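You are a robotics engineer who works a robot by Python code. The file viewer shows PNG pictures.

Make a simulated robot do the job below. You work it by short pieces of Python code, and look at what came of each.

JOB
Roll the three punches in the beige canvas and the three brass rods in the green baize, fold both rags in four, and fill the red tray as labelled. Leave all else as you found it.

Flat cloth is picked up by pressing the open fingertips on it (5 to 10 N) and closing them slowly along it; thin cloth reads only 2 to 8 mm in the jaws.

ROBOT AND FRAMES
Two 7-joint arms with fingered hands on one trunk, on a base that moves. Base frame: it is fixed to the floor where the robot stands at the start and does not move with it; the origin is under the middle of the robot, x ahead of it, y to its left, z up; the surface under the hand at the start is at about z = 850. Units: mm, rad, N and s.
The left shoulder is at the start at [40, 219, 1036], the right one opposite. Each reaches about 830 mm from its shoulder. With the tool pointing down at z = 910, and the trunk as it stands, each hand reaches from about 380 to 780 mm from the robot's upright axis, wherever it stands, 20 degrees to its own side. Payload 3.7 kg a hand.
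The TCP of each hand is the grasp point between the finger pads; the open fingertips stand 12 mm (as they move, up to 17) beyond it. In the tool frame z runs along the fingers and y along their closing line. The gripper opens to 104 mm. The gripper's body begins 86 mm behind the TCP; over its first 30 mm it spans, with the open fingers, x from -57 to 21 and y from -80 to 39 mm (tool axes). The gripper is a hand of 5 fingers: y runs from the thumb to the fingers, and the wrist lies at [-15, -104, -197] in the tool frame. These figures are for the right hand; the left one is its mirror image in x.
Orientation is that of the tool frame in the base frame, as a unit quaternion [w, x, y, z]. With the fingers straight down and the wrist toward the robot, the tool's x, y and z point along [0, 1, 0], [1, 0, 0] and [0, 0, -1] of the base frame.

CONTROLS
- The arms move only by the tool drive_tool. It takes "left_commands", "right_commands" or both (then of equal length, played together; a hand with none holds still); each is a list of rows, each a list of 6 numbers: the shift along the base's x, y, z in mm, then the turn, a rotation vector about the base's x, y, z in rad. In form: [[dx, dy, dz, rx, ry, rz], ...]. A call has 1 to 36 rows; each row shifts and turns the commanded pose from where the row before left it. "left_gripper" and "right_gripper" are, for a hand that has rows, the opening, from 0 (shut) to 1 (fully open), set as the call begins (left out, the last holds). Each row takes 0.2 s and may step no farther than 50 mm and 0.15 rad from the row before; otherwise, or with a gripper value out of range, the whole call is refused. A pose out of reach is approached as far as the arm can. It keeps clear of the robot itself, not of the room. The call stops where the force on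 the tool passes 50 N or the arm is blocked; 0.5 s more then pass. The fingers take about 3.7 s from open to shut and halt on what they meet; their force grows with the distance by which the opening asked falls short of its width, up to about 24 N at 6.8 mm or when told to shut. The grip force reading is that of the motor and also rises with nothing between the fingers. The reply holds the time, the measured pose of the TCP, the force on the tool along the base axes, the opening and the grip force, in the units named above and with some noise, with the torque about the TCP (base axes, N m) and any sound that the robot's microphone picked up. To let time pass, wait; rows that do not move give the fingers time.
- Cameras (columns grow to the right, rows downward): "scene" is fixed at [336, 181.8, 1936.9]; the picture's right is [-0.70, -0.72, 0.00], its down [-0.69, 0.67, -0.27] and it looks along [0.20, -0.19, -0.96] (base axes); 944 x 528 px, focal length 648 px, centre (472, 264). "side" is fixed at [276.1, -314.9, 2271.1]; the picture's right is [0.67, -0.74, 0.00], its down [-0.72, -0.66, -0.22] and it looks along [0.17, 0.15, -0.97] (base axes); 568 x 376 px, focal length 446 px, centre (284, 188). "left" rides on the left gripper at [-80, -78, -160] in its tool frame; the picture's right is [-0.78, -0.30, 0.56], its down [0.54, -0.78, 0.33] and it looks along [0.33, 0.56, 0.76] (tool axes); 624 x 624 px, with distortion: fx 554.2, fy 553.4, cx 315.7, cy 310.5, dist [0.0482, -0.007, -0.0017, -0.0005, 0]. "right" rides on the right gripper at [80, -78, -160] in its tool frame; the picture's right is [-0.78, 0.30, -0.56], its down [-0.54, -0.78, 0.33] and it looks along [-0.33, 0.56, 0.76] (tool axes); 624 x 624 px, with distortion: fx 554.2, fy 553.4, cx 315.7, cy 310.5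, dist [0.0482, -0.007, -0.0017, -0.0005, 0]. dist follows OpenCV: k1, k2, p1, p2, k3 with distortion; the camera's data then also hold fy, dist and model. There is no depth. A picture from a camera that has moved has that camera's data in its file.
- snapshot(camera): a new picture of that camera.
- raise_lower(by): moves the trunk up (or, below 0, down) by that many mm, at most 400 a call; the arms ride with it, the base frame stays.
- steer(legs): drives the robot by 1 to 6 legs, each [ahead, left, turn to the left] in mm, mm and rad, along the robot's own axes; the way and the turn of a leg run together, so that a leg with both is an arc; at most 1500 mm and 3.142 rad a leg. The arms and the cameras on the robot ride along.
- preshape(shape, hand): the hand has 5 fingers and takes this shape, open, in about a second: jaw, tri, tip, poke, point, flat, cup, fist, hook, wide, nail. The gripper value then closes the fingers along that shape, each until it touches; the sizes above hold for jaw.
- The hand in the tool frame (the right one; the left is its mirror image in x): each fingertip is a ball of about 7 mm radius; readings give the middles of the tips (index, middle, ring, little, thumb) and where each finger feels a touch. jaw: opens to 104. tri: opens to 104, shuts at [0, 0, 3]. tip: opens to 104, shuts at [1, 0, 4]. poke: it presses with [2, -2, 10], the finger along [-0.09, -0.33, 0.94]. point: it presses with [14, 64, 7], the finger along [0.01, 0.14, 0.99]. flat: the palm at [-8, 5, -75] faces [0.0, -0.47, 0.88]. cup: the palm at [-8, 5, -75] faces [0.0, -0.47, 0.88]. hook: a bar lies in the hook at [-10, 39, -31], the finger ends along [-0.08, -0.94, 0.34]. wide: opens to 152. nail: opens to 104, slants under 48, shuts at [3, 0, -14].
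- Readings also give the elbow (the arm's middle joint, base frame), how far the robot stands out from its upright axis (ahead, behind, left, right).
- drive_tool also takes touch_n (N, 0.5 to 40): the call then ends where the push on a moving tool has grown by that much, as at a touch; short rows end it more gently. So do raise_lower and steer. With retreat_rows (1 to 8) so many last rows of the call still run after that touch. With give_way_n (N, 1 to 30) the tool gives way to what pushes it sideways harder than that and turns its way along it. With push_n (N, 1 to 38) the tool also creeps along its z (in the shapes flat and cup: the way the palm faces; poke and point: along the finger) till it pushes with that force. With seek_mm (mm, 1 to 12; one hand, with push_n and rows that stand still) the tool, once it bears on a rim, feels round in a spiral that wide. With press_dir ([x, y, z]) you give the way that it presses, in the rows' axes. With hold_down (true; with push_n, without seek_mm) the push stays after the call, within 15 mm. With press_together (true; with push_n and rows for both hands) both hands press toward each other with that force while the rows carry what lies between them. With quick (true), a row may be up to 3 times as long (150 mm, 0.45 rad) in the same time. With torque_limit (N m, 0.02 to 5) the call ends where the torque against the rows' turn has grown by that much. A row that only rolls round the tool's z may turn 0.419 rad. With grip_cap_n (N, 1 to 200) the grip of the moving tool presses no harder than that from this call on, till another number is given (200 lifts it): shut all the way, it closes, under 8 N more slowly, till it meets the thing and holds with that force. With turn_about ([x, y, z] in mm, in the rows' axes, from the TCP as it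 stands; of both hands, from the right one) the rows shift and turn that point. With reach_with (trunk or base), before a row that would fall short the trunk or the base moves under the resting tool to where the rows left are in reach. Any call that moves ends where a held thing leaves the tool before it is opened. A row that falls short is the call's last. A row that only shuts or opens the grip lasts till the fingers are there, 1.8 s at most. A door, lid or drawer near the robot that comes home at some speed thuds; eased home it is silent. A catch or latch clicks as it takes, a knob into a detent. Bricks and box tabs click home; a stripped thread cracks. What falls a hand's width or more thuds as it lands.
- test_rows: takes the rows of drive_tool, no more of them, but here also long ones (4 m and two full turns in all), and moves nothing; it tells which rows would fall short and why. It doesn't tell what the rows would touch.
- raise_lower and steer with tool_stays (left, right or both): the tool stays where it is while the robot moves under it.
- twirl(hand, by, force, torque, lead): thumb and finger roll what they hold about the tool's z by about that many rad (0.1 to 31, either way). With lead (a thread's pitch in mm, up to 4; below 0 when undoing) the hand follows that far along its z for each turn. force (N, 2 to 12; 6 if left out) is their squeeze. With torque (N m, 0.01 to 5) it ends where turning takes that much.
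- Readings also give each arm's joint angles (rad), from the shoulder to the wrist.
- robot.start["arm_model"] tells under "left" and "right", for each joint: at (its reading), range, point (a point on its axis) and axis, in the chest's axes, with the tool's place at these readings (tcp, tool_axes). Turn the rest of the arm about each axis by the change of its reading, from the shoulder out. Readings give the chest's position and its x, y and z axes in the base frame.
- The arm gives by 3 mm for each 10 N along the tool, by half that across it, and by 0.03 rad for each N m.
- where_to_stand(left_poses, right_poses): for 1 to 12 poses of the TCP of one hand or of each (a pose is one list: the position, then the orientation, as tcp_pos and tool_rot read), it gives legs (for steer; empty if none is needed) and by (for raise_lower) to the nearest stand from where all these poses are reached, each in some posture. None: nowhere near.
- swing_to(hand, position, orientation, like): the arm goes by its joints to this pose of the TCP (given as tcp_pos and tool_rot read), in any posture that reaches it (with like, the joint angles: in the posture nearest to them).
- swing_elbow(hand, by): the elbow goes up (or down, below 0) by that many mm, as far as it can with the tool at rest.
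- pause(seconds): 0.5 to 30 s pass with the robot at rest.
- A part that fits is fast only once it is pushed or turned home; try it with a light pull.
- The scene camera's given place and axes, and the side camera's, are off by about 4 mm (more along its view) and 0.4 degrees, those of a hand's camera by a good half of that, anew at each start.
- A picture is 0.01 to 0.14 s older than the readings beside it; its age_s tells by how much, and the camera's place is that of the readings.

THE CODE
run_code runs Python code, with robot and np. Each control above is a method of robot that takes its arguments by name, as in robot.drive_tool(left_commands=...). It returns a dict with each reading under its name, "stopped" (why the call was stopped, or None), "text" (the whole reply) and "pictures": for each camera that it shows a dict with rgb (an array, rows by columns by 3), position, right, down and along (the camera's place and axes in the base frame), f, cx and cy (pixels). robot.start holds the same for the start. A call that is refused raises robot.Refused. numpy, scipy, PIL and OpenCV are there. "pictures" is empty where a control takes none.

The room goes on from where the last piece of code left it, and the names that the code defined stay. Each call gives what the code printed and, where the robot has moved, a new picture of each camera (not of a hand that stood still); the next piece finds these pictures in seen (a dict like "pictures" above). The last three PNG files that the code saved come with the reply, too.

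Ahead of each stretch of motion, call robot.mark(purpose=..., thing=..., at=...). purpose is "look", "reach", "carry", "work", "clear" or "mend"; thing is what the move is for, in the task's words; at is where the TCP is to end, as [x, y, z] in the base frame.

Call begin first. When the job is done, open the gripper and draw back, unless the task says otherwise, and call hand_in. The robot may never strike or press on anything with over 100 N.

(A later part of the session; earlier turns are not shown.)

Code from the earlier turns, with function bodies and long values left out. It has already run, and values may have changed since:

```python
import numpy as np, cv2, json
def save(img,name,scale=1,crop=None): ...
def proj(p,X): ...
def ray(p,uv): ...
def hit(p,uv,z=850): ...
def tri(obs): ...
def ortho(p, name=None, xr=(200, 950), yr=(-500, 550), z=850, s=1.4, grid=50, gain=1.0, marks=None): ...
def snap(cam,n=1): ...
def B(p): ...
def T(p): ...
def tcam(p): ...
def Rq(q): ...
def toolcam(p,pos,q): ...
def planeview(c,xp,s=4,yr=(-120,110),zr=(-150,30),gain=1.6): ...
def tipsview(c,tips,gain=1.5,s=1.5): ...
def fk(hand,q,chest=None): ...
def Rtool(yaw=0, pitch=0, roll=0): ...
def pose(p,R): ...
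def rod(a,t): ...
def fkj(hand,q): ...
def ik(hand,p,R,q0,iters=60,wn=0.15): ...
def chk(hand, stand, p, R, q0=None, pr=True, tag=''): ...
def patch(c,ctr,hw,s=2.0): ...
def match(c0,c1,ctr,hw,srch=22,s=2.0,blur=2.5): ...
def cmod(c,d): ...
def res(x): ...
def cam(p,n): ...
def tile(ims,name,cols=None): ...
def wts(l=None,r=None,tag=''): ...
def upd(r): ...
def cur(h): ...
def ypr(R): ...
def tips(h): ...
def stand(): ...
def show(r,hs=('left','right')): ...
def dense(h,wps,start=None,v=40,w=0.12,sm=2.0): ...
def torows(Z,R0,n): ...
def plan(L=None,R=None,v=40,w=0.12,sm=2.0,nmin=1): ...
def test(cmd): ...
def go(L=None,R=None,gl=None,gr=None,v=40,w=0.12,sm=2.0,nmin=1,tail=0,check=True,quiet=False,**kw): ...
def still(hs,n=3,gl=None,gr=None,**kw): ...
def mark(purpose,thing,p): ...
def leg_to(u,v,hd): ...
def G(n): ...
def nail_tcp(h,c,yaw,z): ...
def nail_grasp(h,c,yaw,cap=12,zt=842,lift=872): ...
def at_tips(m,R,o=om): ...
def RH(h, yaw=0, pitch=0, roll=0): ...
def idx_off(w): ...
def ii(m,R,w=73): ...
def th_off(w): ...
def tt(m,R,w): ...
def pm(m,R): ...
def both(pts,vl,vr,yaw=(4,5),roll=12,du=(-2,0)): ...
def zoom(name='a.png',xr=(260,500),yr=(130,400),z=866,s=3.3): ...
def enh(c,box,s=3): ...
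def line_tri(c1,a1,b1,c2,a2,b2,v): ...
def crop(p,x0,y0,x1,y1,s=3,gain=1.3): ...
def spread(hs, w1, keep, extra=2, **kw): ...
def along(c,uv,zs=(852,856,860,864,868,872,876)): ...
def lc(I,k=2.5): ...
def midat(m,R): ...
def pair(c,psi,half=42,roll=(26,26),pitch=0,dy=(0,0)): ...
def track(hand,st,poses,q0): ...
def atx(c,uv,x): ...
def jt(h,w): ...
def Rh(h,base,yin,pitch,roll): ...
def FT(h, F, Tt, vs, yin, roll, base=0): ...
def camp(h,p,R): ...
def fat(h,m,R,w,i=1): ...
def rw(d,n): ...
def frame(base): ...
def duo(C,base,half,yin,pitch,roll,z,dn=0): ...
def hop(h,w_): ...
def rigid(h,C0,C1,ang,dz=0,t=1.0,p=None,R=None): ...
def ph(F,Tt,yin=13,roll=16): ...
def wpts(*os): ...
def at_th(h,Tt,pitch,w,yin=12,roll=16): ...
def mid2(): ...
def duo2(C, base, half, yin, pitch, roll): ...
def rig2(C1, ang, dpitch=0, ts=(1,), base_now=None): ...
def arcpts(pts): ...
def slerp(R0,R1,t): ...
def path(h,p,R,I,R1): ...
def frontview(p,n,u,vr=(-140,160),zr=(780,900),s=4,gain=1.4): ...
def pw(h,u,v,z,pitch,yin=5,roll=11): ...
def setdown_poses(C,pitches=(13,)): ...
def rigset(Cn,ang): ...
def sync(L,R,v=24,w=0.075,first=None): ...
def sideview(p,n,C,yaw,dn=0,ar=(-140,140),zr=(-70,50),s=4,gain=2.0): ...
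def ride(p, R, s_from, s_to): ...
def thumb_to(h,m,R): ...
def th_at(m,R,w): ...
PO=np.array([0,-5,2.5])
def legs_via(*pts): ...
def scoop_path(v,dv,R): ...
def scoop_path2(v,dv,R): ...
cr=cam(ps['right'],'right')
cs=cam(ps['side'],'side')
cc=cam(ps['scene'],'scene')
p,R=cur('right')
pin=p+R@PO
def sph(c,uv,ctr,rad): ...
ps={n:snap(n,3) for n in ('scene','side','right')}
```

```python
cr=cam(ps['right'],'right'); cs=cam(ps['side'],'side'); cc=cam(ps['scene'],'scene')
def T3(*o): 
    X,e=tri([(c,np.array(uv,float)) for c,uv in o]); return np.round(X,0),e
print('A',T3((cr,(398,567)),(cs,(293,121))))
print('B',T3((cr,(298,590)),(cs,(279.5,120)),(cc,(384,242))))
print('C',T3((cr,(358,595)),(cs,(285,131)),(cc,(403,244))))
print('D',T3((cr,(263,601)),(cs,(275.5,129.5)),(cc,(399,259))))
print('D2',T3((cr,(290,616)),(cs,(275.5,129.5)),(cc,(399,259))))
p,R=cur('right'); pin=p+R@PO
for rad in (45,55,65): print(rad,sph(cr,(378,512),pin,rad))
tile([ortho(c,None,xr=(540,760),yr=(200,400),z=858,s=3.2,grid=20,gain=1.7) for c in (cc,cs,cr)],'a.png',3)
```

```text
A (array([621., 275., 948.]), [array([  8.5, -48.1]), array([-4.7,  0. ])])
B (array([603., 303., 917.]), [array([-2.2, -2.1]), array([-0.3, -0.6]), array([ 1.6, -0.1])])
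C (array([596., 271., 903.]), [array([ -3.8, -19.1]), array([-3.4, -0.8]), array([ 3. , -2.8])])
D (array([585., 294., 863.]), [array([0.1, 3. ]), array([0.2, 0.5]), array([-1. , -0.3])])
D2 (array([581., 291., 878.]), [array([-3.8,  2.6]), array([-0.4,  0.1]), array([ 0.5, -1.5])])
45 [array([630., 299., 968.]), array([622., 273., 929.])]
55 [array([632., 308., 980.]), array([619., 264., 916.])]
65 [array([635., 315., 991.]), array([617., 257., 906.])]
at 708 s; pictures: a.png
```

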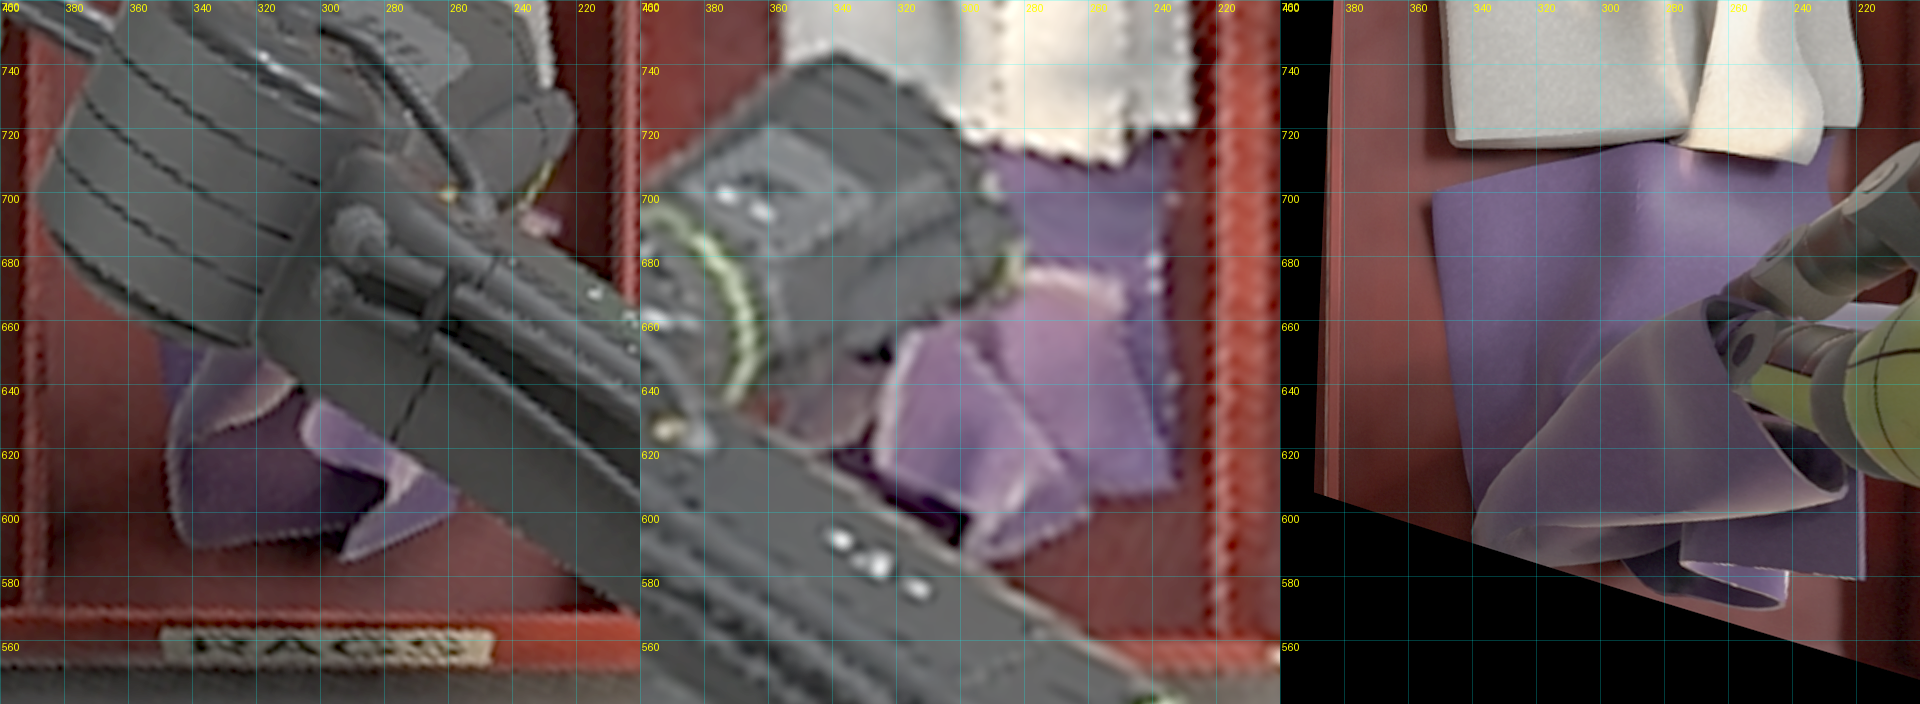

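```python
mark('work','purple rag: lay the held end on the lower end',(693,296,884))
r=go(R=[pw('right',678,299,908,-2,-14,2),pw('right',690,296,882,2,0,2)],v=13,w=0.11,sm=1.5)
ps={n:snap(n,3) for n in ('scene','side','right')}
tile([crop(ps['right'],0,230,480,624,s=1.9,gain=1.9),crop(ps['side'],265,90,335,150,s=12.5,gain=1.3)],'a.png',2)
tile([crop(ps['scene'],330,175,440,285,s=7,gain=1.8)],'b.png',1)
```

```text
t 709.6 stopped None stand [  47.  261.    0. 1155.] {"right joints allow a turn about the tool's z of": [0.698, -1.222]}
  right [694.7 295.6 884.4] ypr [-0.   1.9  2. ] F [-0.6 -0.3  0.5] M [ 0.02 -0.04  0.01] w 0.0 gf 14.6 el [ 401.   43. 1113.] q [ 1.44  0.07 -1.61  1.04  0.87 -1.09  1.17]
at 710 s; pictures: scene, right, side, a.png, b.png
```

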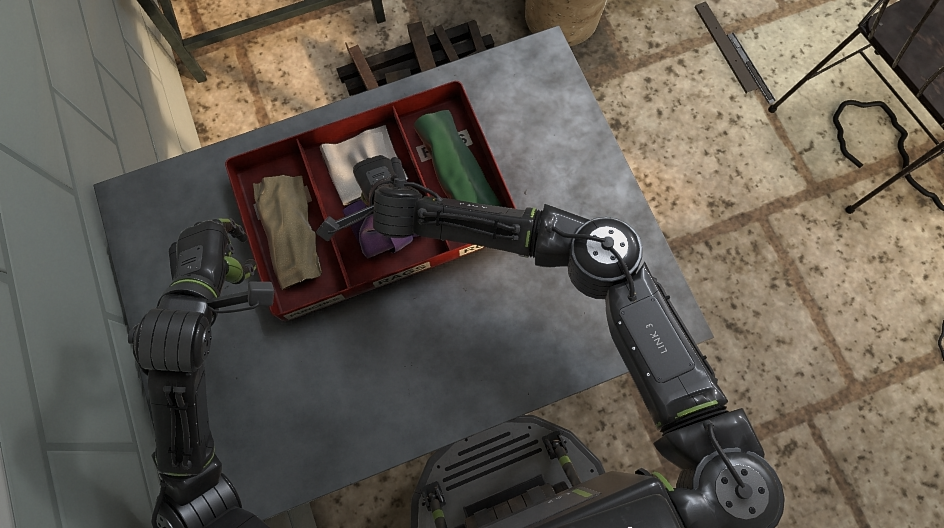

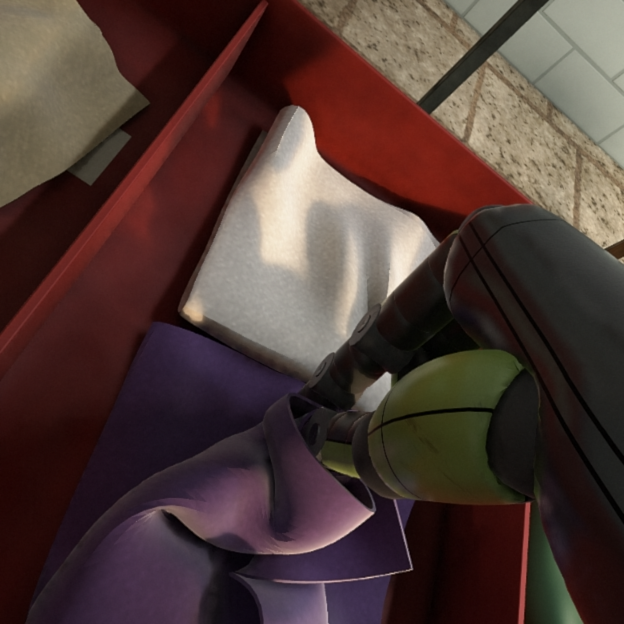

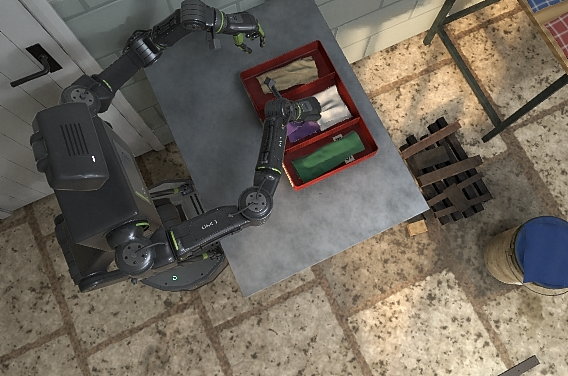

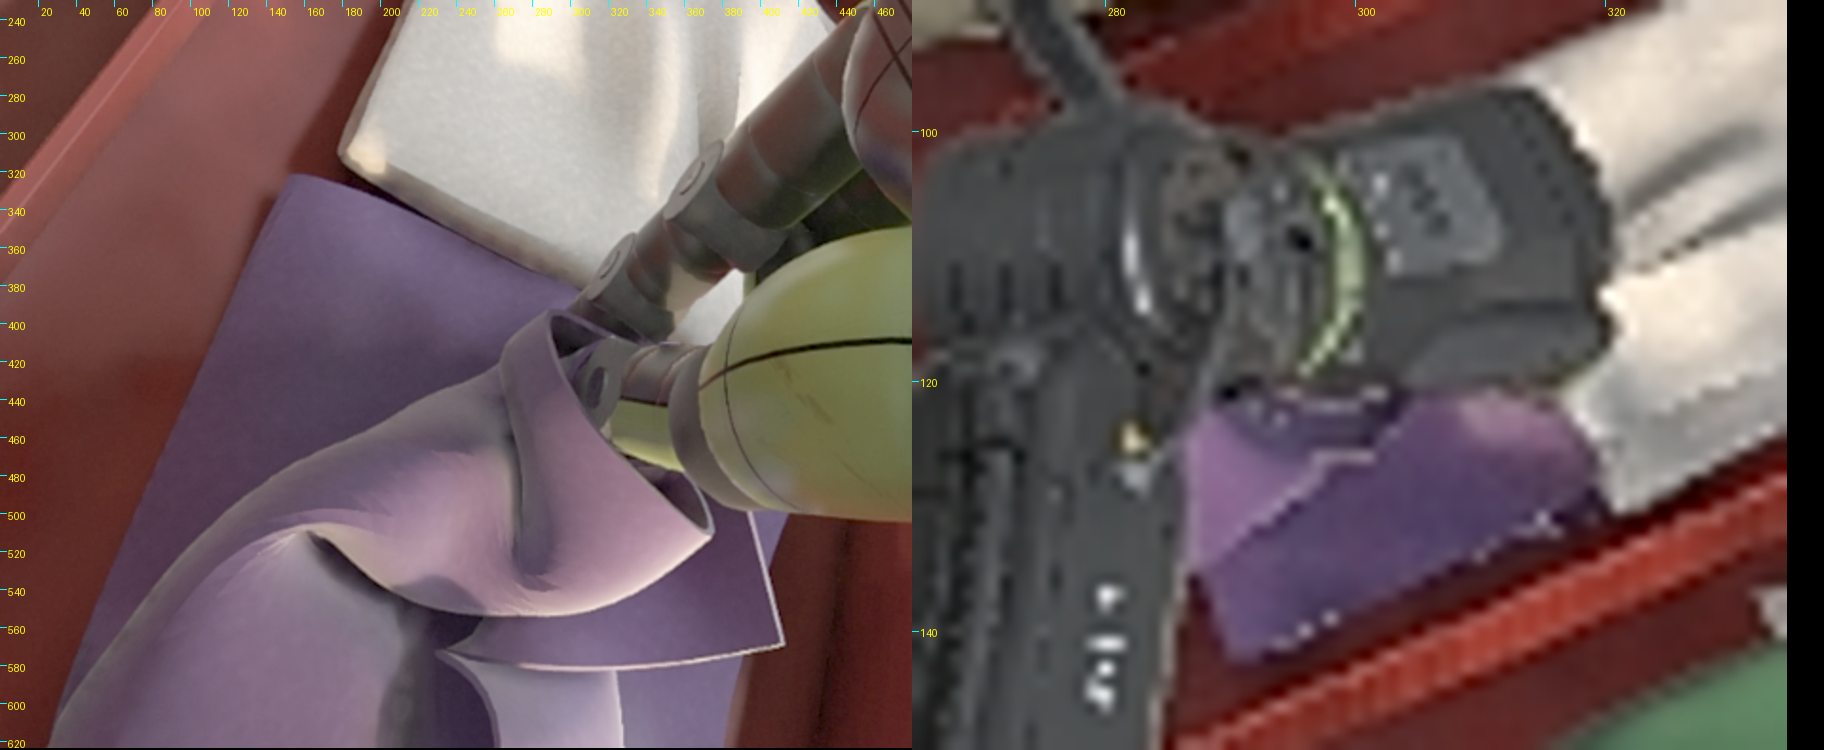

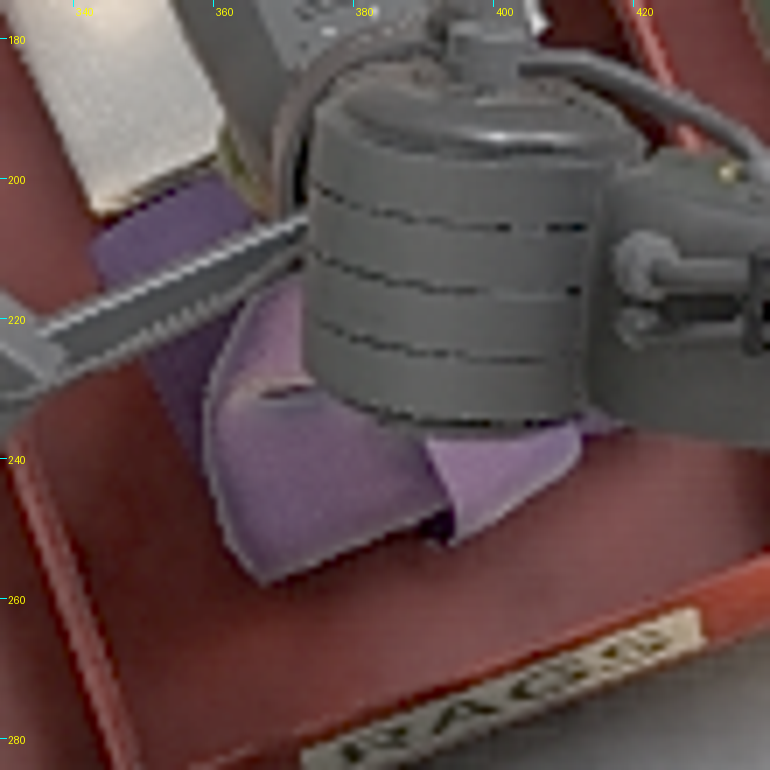

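```python
print(tips('right').round(0))
mark('work','purple rag: let go of the end, thumb stays between the flaps',(706,296,889))
Rr=RH('right',0,12,2)
r=go(R=[th_at((683,295,882),Rr,30)+(-5,)],gr=30/104,tail=2,sm=1.0)
print(tips('right').round(0))
ps={n:snap(n,3) for n in ('scene','side','right')}
tile([crop(ps['right'],0,230,480,624,s=1.9,gain=1.9),crop(ps['side'],265,90,335,150,s=12.5,gain=1.3)],'a.png',2)
tile([crop(ps['scene'],330,175,440,285,s=7,gain=1.8)],'b.png',1)
```

```text
[[700. 297. 881.]
 [689. 285. 942.]
 [689. 268. 948.]
 [687. 256. 953.]
 [687. 294. 880.]]
t 711.3 stopped None stand [  47.  261.    0. 1156.] {'left_mean force': [-0.19, 0.18, -0.41], 'right_mean force': [-0.83, -0.14, 0.52], "right joints allow a turn about the tool's z of": [0.873, -0.698]}
  right [704.8 295.4 890.2] ypr [ 0.3 12.1  2.1] F [-0.5 -0.4  0.5] M [ 0.03 -0.02  0.03] w 31.5 gf 0.1 el [ 401.   29. 1111.] q [ 1.43  0.12 -1.67  1.16  0.65 -1.05  1.36]
[[727. 296. 891.]
 [691. 285. 935.]
 [687. 268. 942.]
 [686. 257. 947.]
 [683. 296. 883.]]
at 711 s; pictures: scene, right, side, a.png, b.png
```

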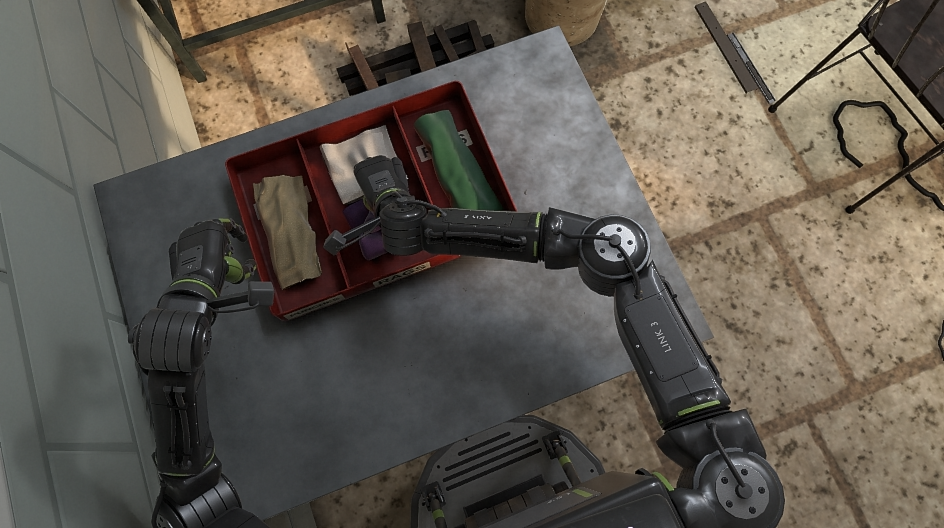

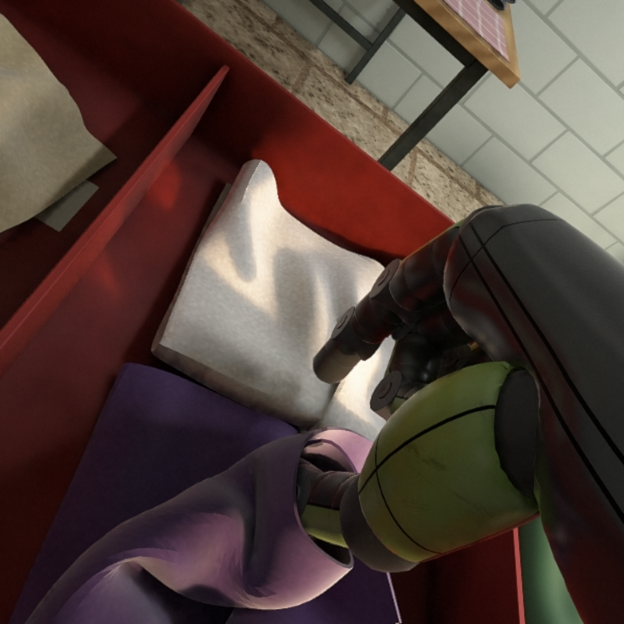

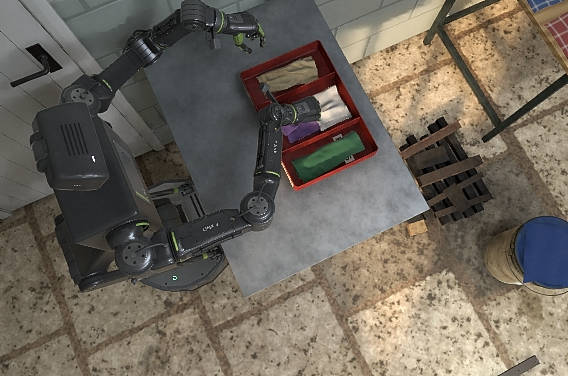

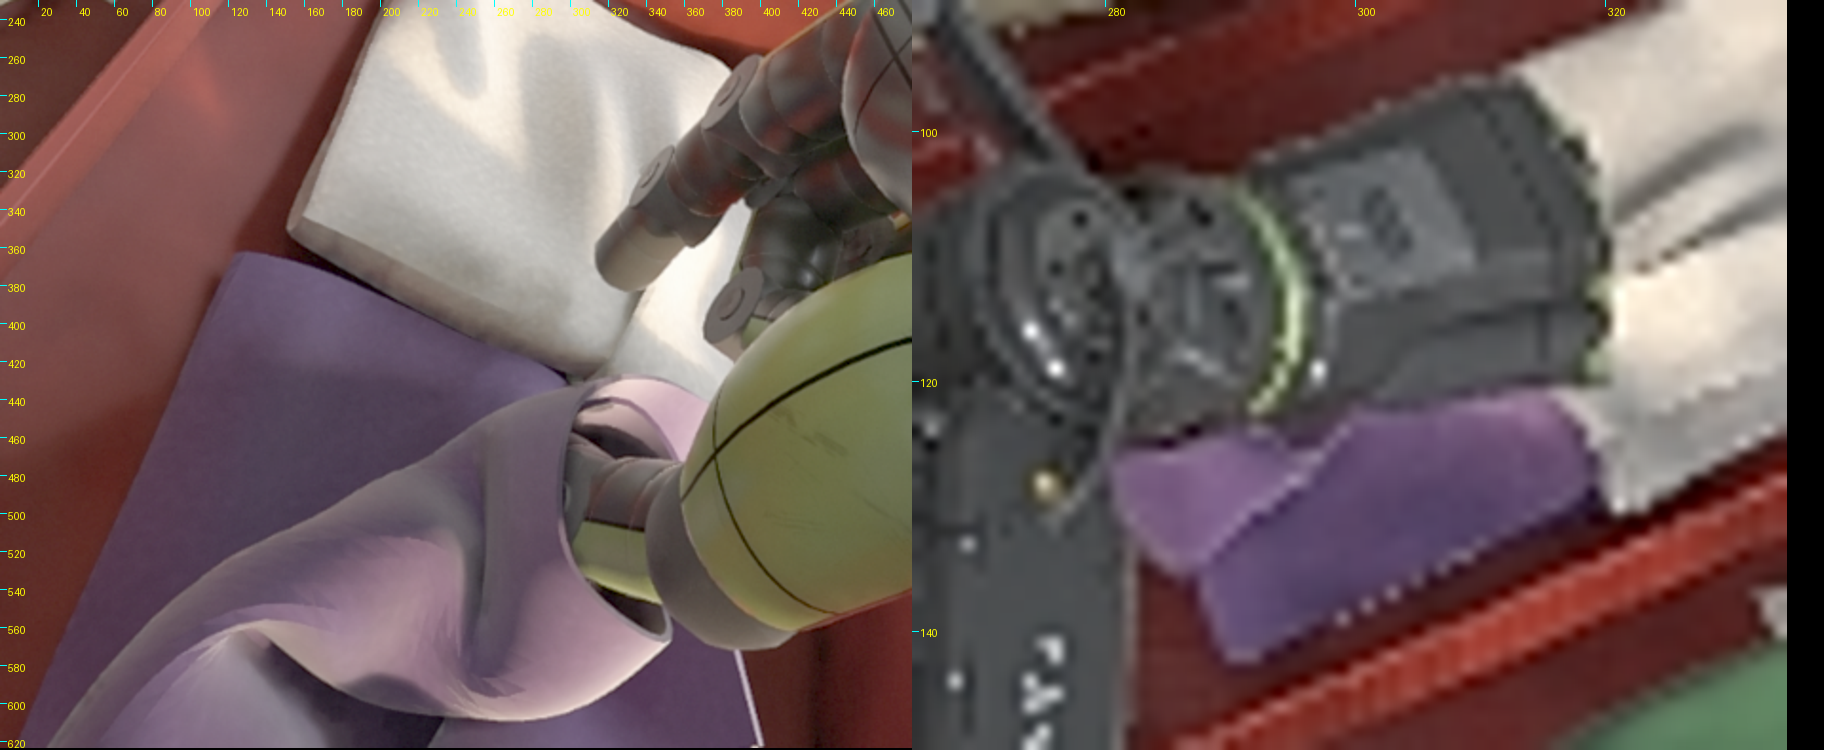

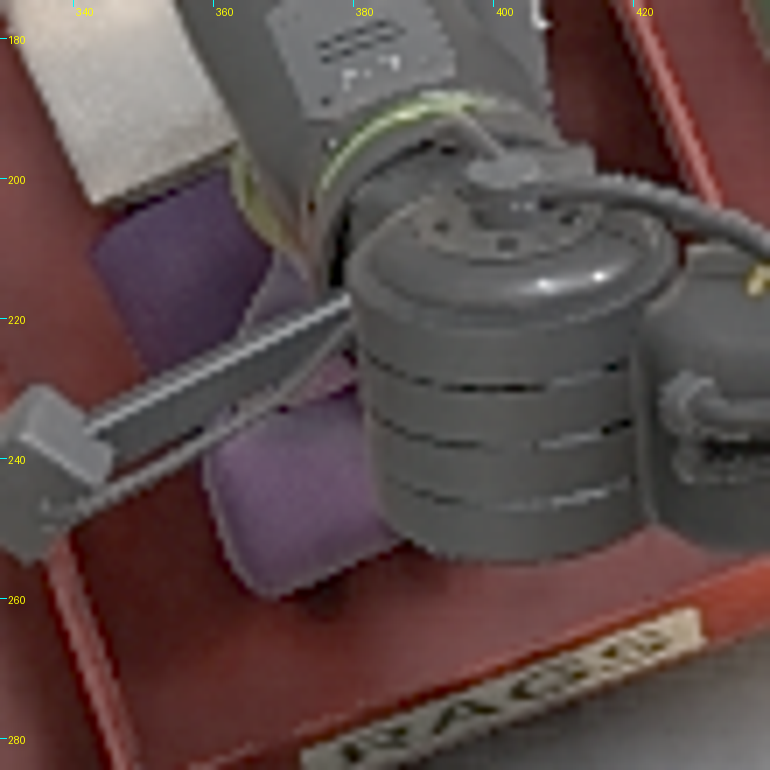

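```python
mark('mend','purple rag: sweep the curled corner flap outward',(716,354,897))
r=go(R=[th_at((669,308,892),Rr,31),th_at((677,336,893),Rr,31),th_at((694,355,889),Rr,31)],v=12,sm=1.5)
print(tips('right').round(0))
ps={n:snap(n,3) for n in ('scene','side','right')}
tile([crop(ps['right'],0,230,560,624,s=1.8,gain=1.9),crop(ps['side'],265,90,335,150,s=12,gain=1.3)],'a.png',2)
tile([crop(ps['scene'],330,175,440,285,s=7,gain=1.8)],'b.png',1)
```

```text
t 713.3 stopped None stand [  47.  261.    0. 1155.] {"right joints allow a turn about the tool's z of": [0.524, -0.873]}
  right [716.8 355.  896.2] ypr [-0.1 11.9  2. ] F [-0.7 -0.6  0.4] M [ 0.05 -0.05  0.05] w 31.5 gf 0.0 el [ 395.  100. 1106.] q [ 1.41 -0.11 -1.61  0.87  0.66 -1.04  1.27]
[[739. 355. 897.]
 [703. 345. 941.]
 [699. 328. 948.]
 [698. 317. 954.]
 [695. 356. 889.]]
at 713 s; pictures: scene, right, side, b.png
```

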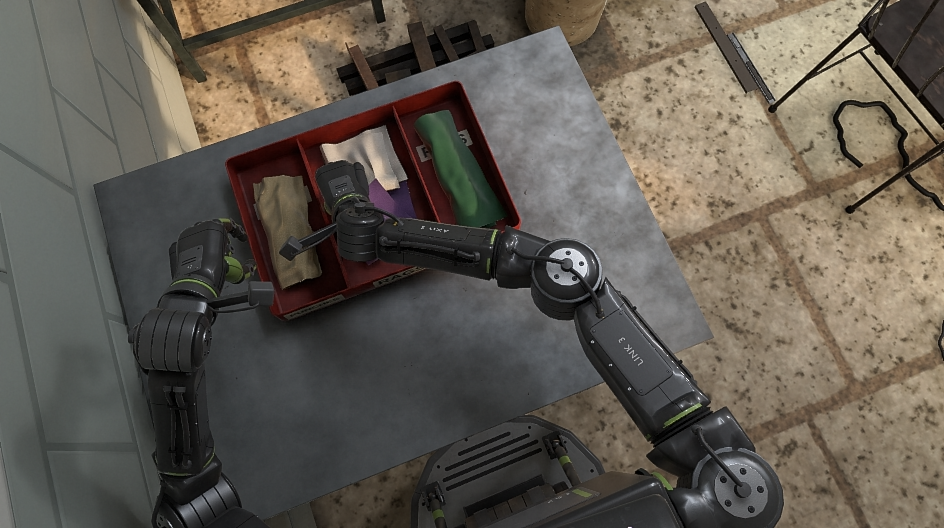

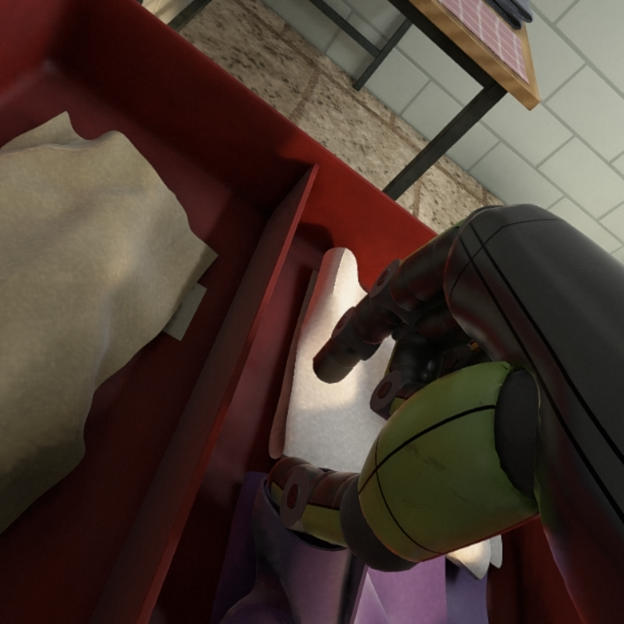

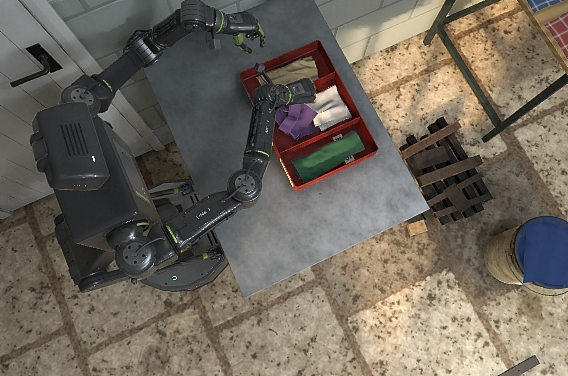

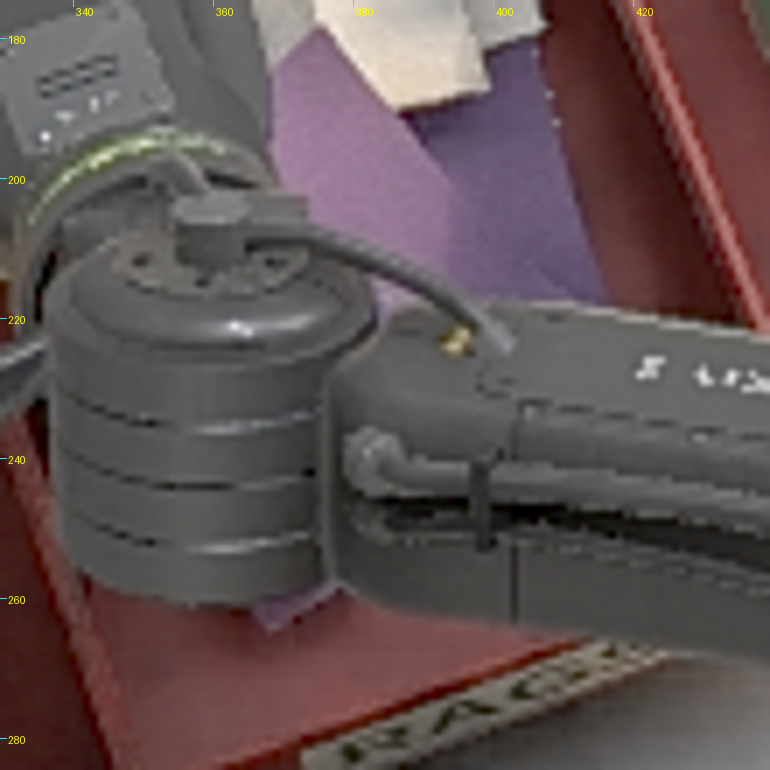

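```python
ps={n:snap(n,4) for n in ('scene','side','right','left')}
tile([crop(ps['right'],180,400,540,624,s=2.6,gain=1.9),crop(ps['side'],265,90,335,150,s=12,gain=1.3)],'a.png',2)
tile([crop(ps['left'],424,250,624,624,s=2.1,gain=1.6),ortho(cam(ps['side'],'side'),None,xr=(540,780),yr=(200,410),z=870,s=3.3,grid=20,gain=1.4)],'b.png',2)
```

```text
at 713 s; pictures: a.png, b.png
```

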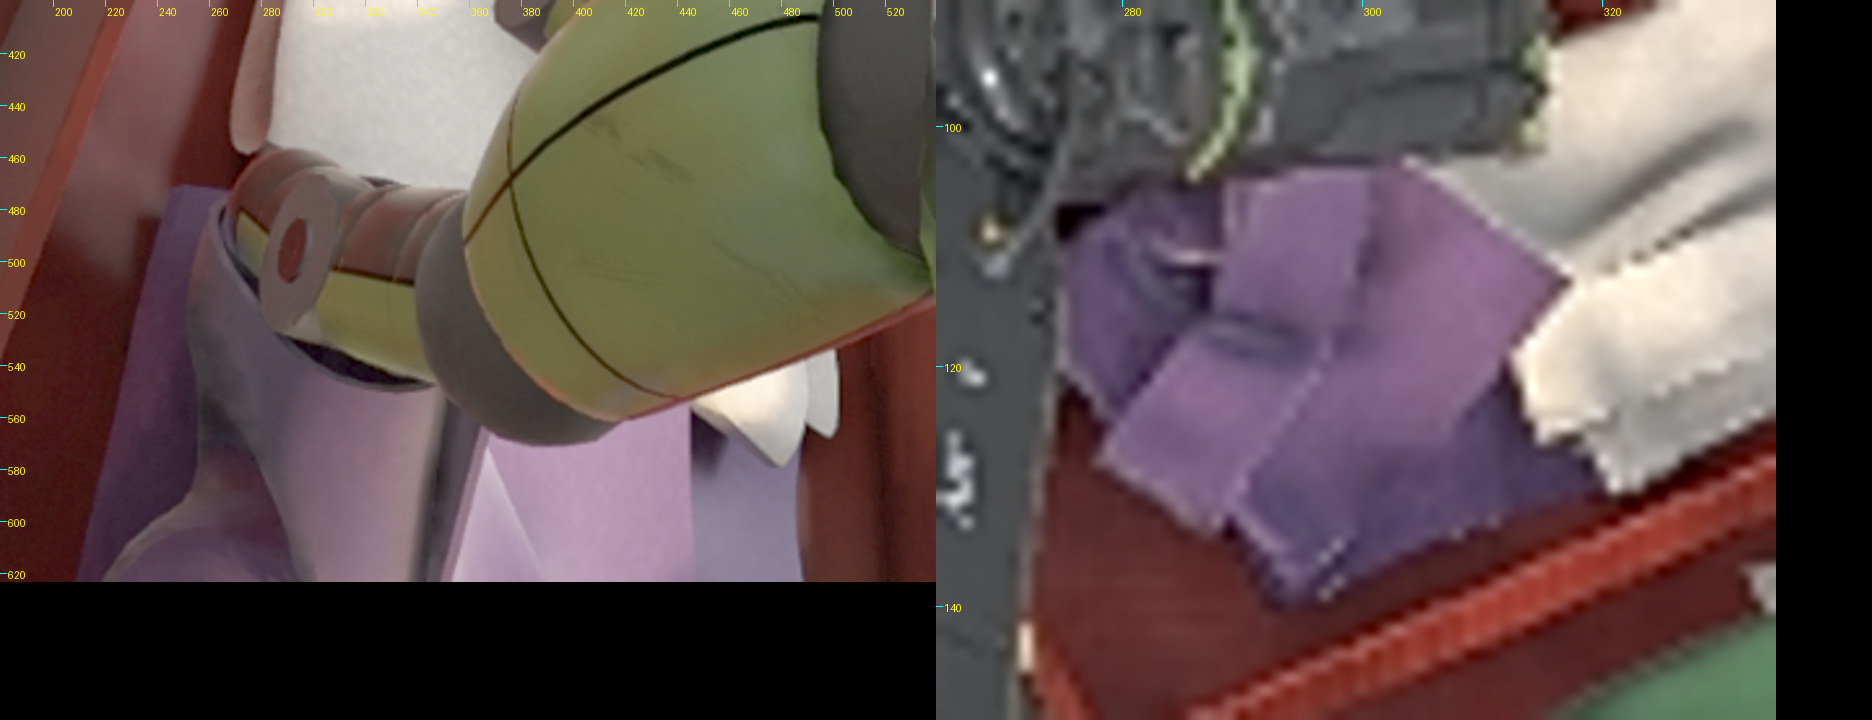

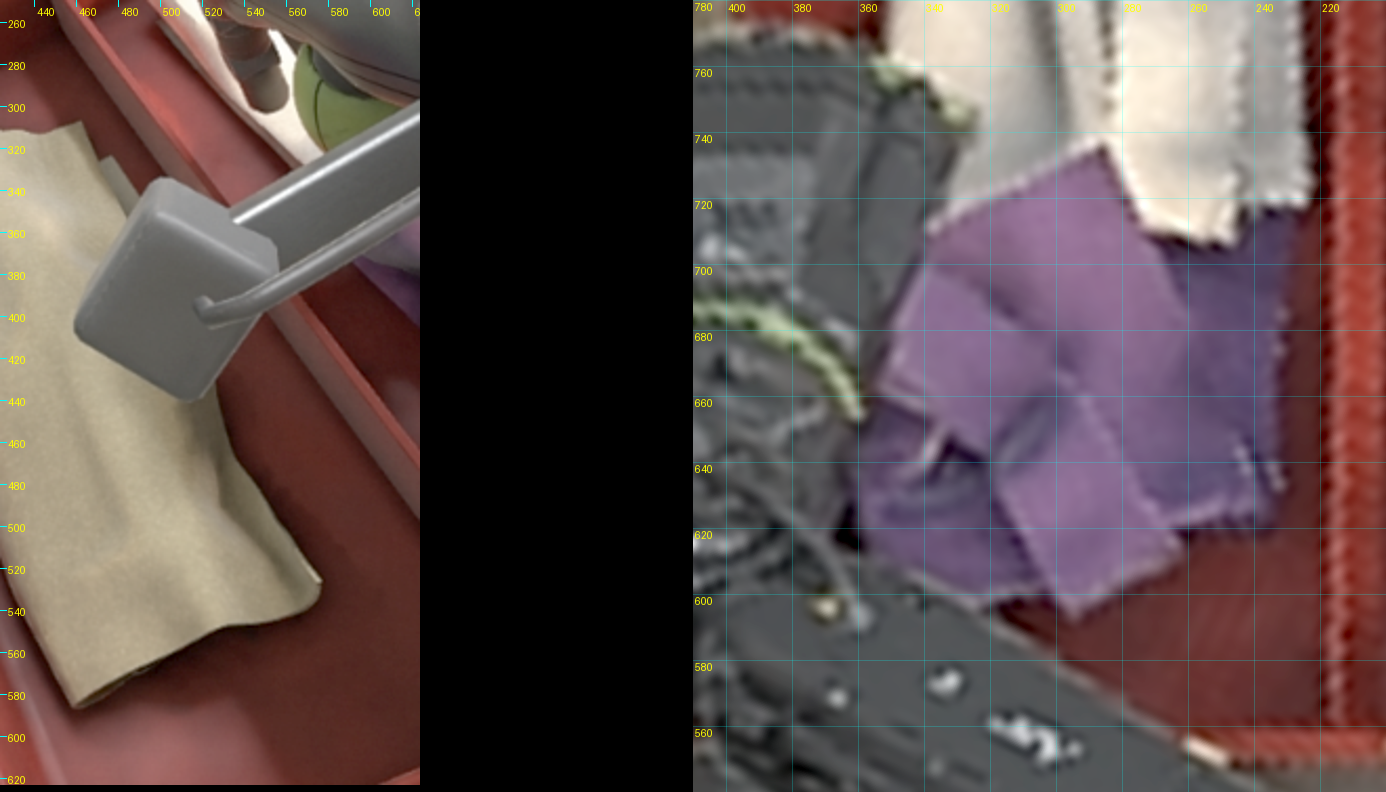

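```python
mark('mend','purple rag: lift the thumb out and go toward its open corner',(640,225,965))
r=go(R=[th_at((693,352,915),Rr,31),th_at((685,335,952),RH('right',0,8,2),31),pw('right',640,225,962,0,0,6)],v=22,sm=2)
ps={n:snap(n,4) for n in ('scene','side','right','left')}
tile([crop(ps['right'],0,200,400,624,s=2.2,gain=1.9),crop(ps['scene'],325,165,435,275,s=8.4,gain=1.6)],'a.png',2)
```

```text
t 716.4 stopped None stand [  47.  261.    0. 1155.] {"right joints allow a turn about the tool's z of": [1.571, -1.745]}
  right [644.7 223.7 964.8] ypr [0.1 0.1 5.7] F [-0.5 -0.3  0.6] M [ 0.01 -0.04  0.01] w 31.5 gf 0.1 el [ 385.  -62. 1135.] q [ 1.49  0.4  -1.44  1.5   0.95 -1.3   1.18]
at 716 s; pictures: scene, right, side, a.png
```

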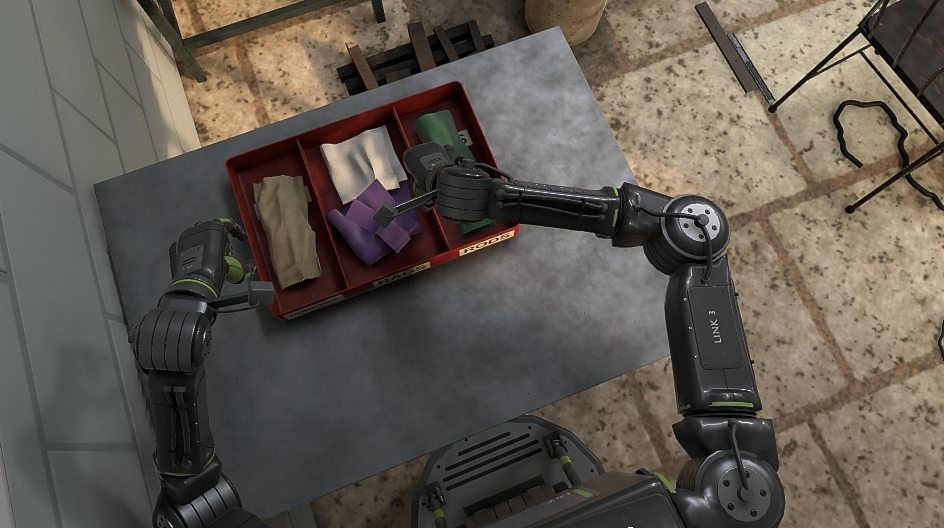

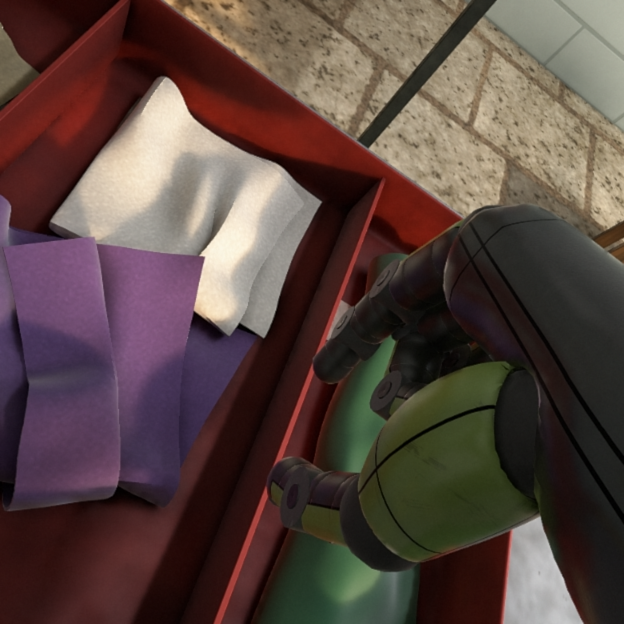

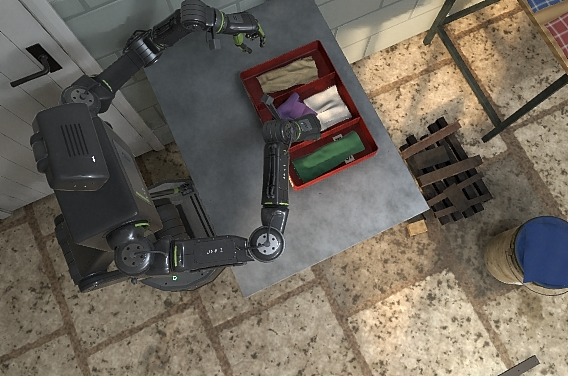

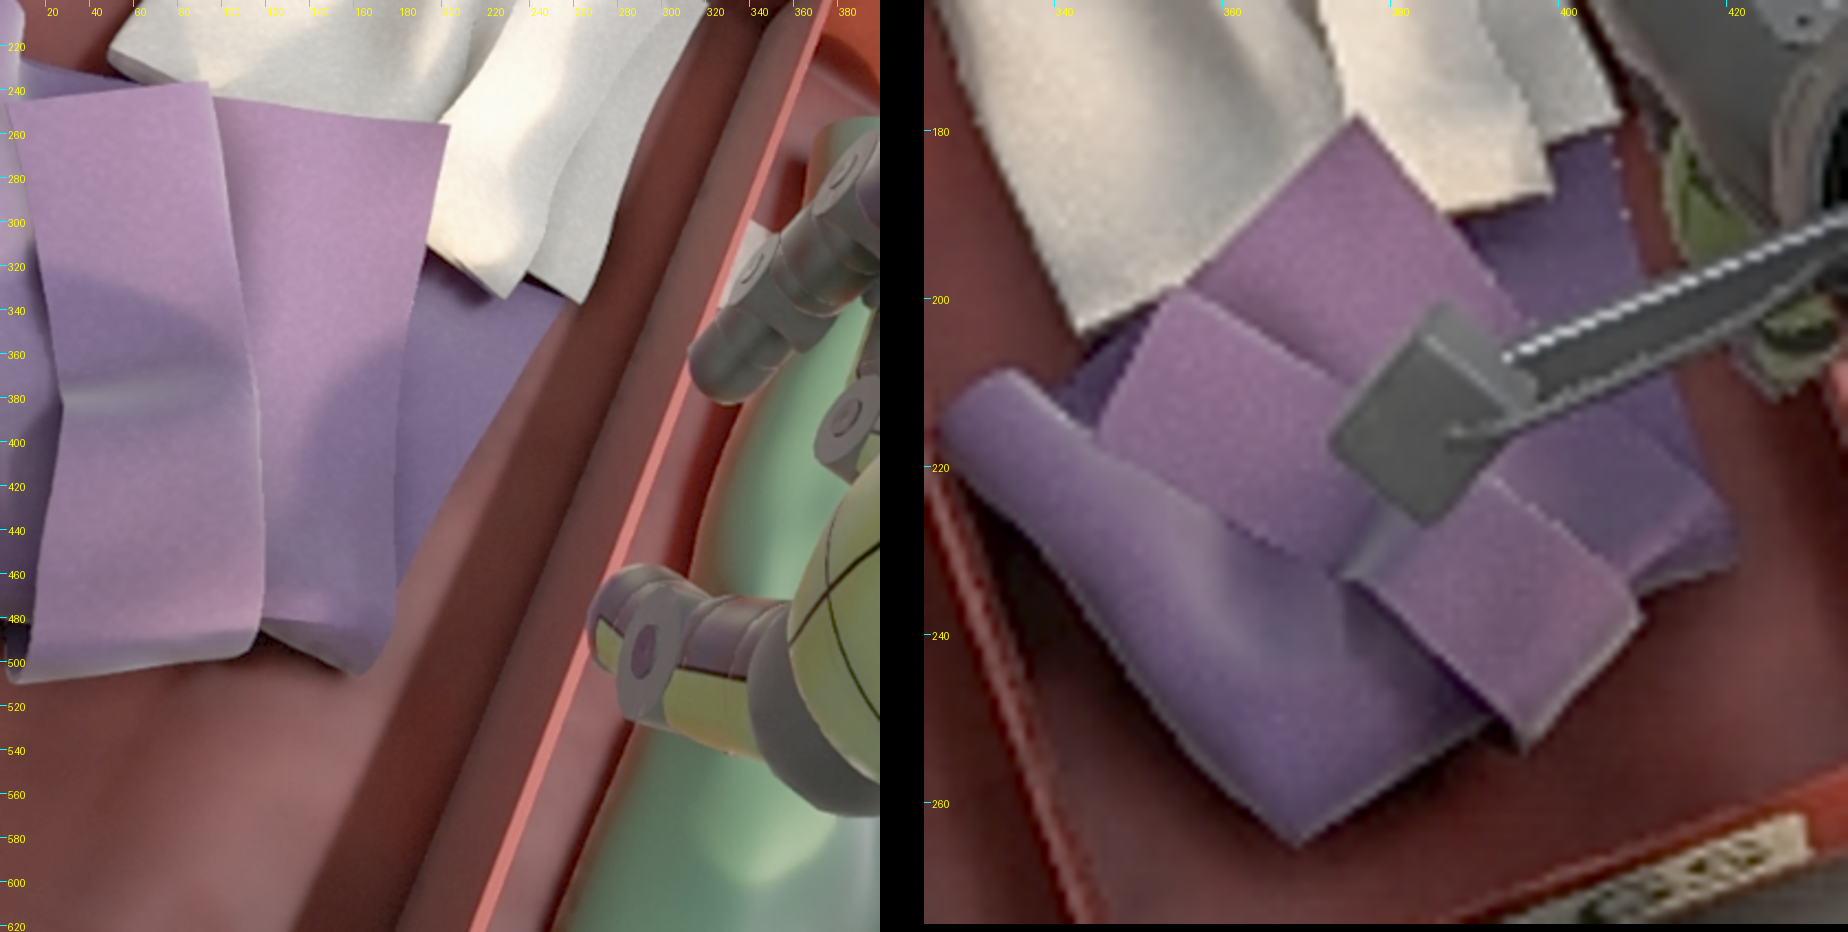

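```python
cr=cam(ps['right'],'right'); cs=cam(ps['side'],'side'); cc=cam(ps['scene'],'scene'); cl=cam(ps['left'],'left')
tile([ortho(c,None,xr=(560,770),yr=(200,410),z=872,s=3.1,grid=20,gain=1.7) for c in (cc,cs,cr)],'a.png',3)
tile([crop(ps['left'],424,250,624,624,s=2.4,gain=1.6)],'b.png',1)
for nm,a,b in (('mid corner',(203,256),(376,178)),('flap hinge end',(94,237),(354.5,198.5)),('flap corner A',(3,246),(345.5,216)),('flap bend in',(7,509),(396,253.5)),('flap bend out',(117,490),(410,238)),('flap kink',(28,383),(374,233)),('inner bend',(163,505),(421,231)),('low open corner',(254,334),(406,180))):
    print(nm,T3((cr,a),(cc,b)))
```

```text
mid corner (array([728., 278., 892.]), [array([-2.4, -2. ]), array([ 0.9, -0.2])])
flap hinge end (array([714., 326., 876.]), [array([-2.9,  0.5]), array([ 0.3, -0.7])])
flap corner A (array([686., 352., 880.]), [array([ 0.5, -0.4]), array([0. , 0.1])])
flap bend in (array([593., 293., 870.]), [array([-2.9, -1.5]), array([ 0.7, -0.2])])
flap bend out (array([615., 259., 860.]), [array([-7.1,  0.7]), array([ 1.1, -1.3])])
flap kink (array([643., 315., 861.]), [array([-2. , -5.5]), array([1.4, 0.5])])
inner bend (array([615., 239., 875.]), [array([-3.8,  1.5]), array([ 0.4, -0.9])])
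low open corner (array([715., 231., 871.]), [array([0.2, 0.5]), array([-0.1, -0.1])])
at 716 s; pictures: a.png, b.png
```

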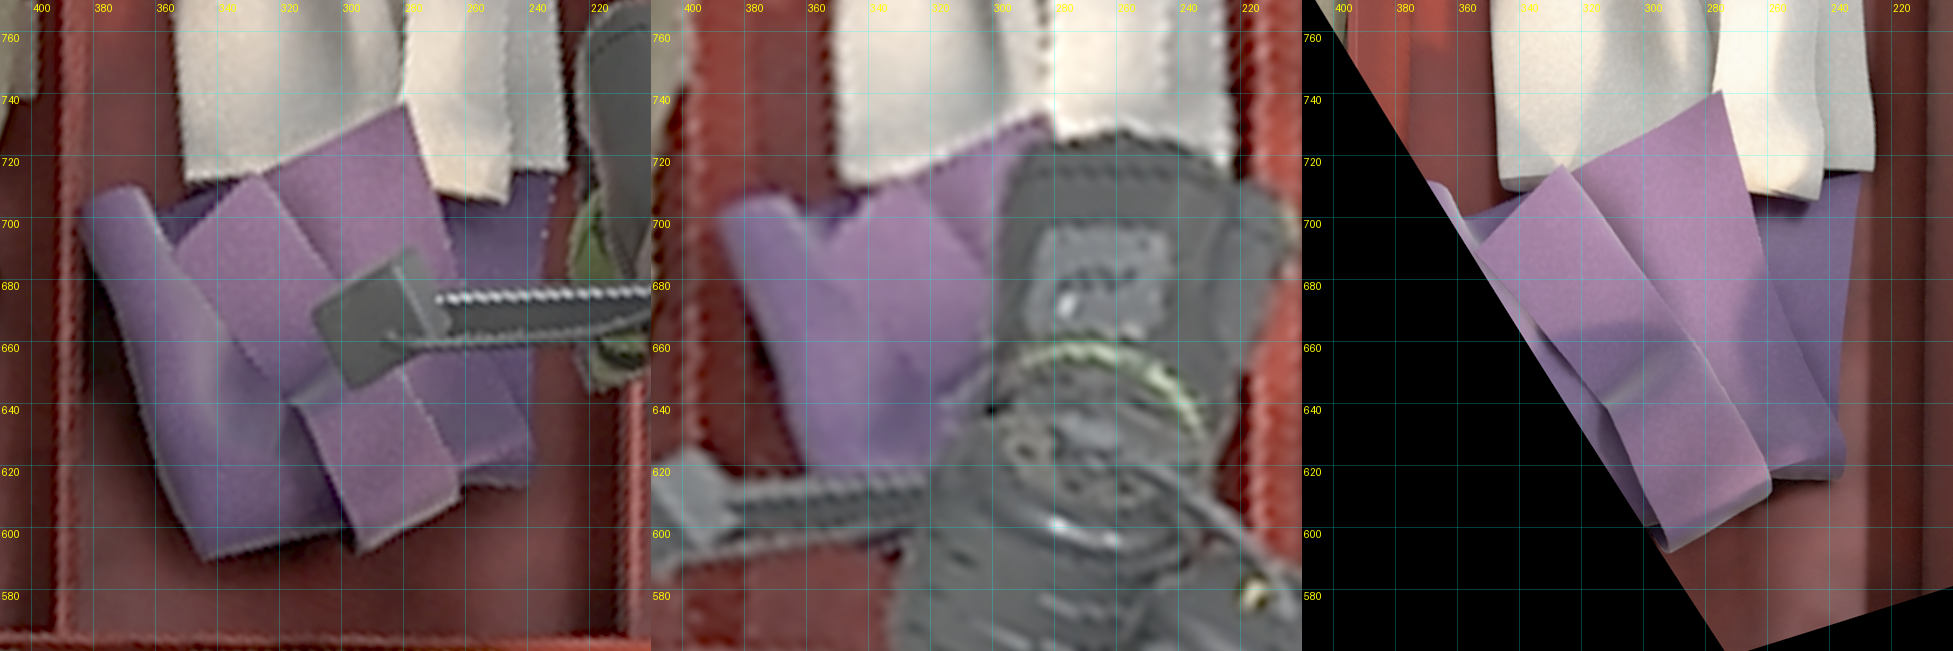

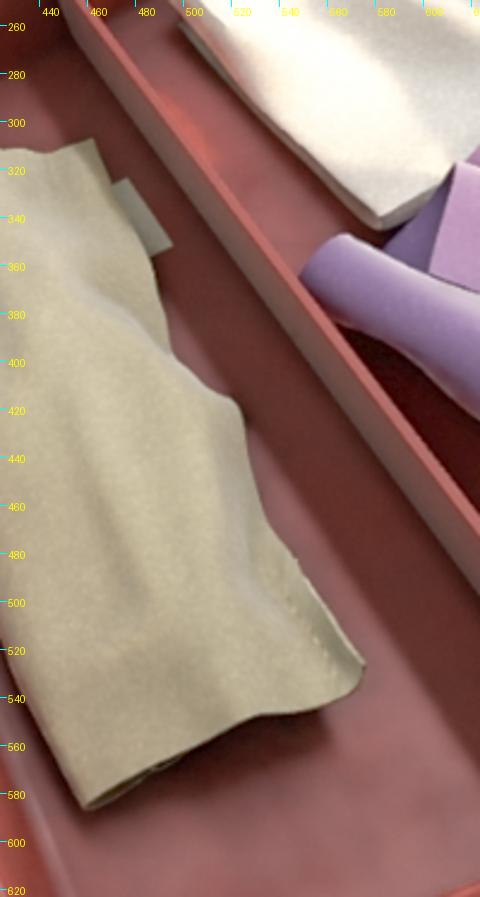

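```python
show({})
```

```text
t 716.4 stopped None stand [  47.  261.    0. 1155.] {}
  left [ 609.2  490.6 1064.7] ypr [ -2.9  12.  -13. ] F [-0.2  0.  -0.4] M [ 0.   -0.06  0.03] w 24.5 gf 0.1 el [ 303.  664. 1012.] q [ 0.92  0.62 -0.31  1.86  0.82 -1.59  0.53]
  right [644.7 223.7 964.8] ypr [0.1 0.1 5.7] F [-0.5 -0.3  0.6] M [ 0.01 -0.04  0.01] w 31.5 gf 0.1 el [ 385.  -62. 1135.] q [ 1.49  0.4  -1.44  1.5   0.95 -1.3   1.18]
at 716 s; pictures: none, as the robot has not moved
```

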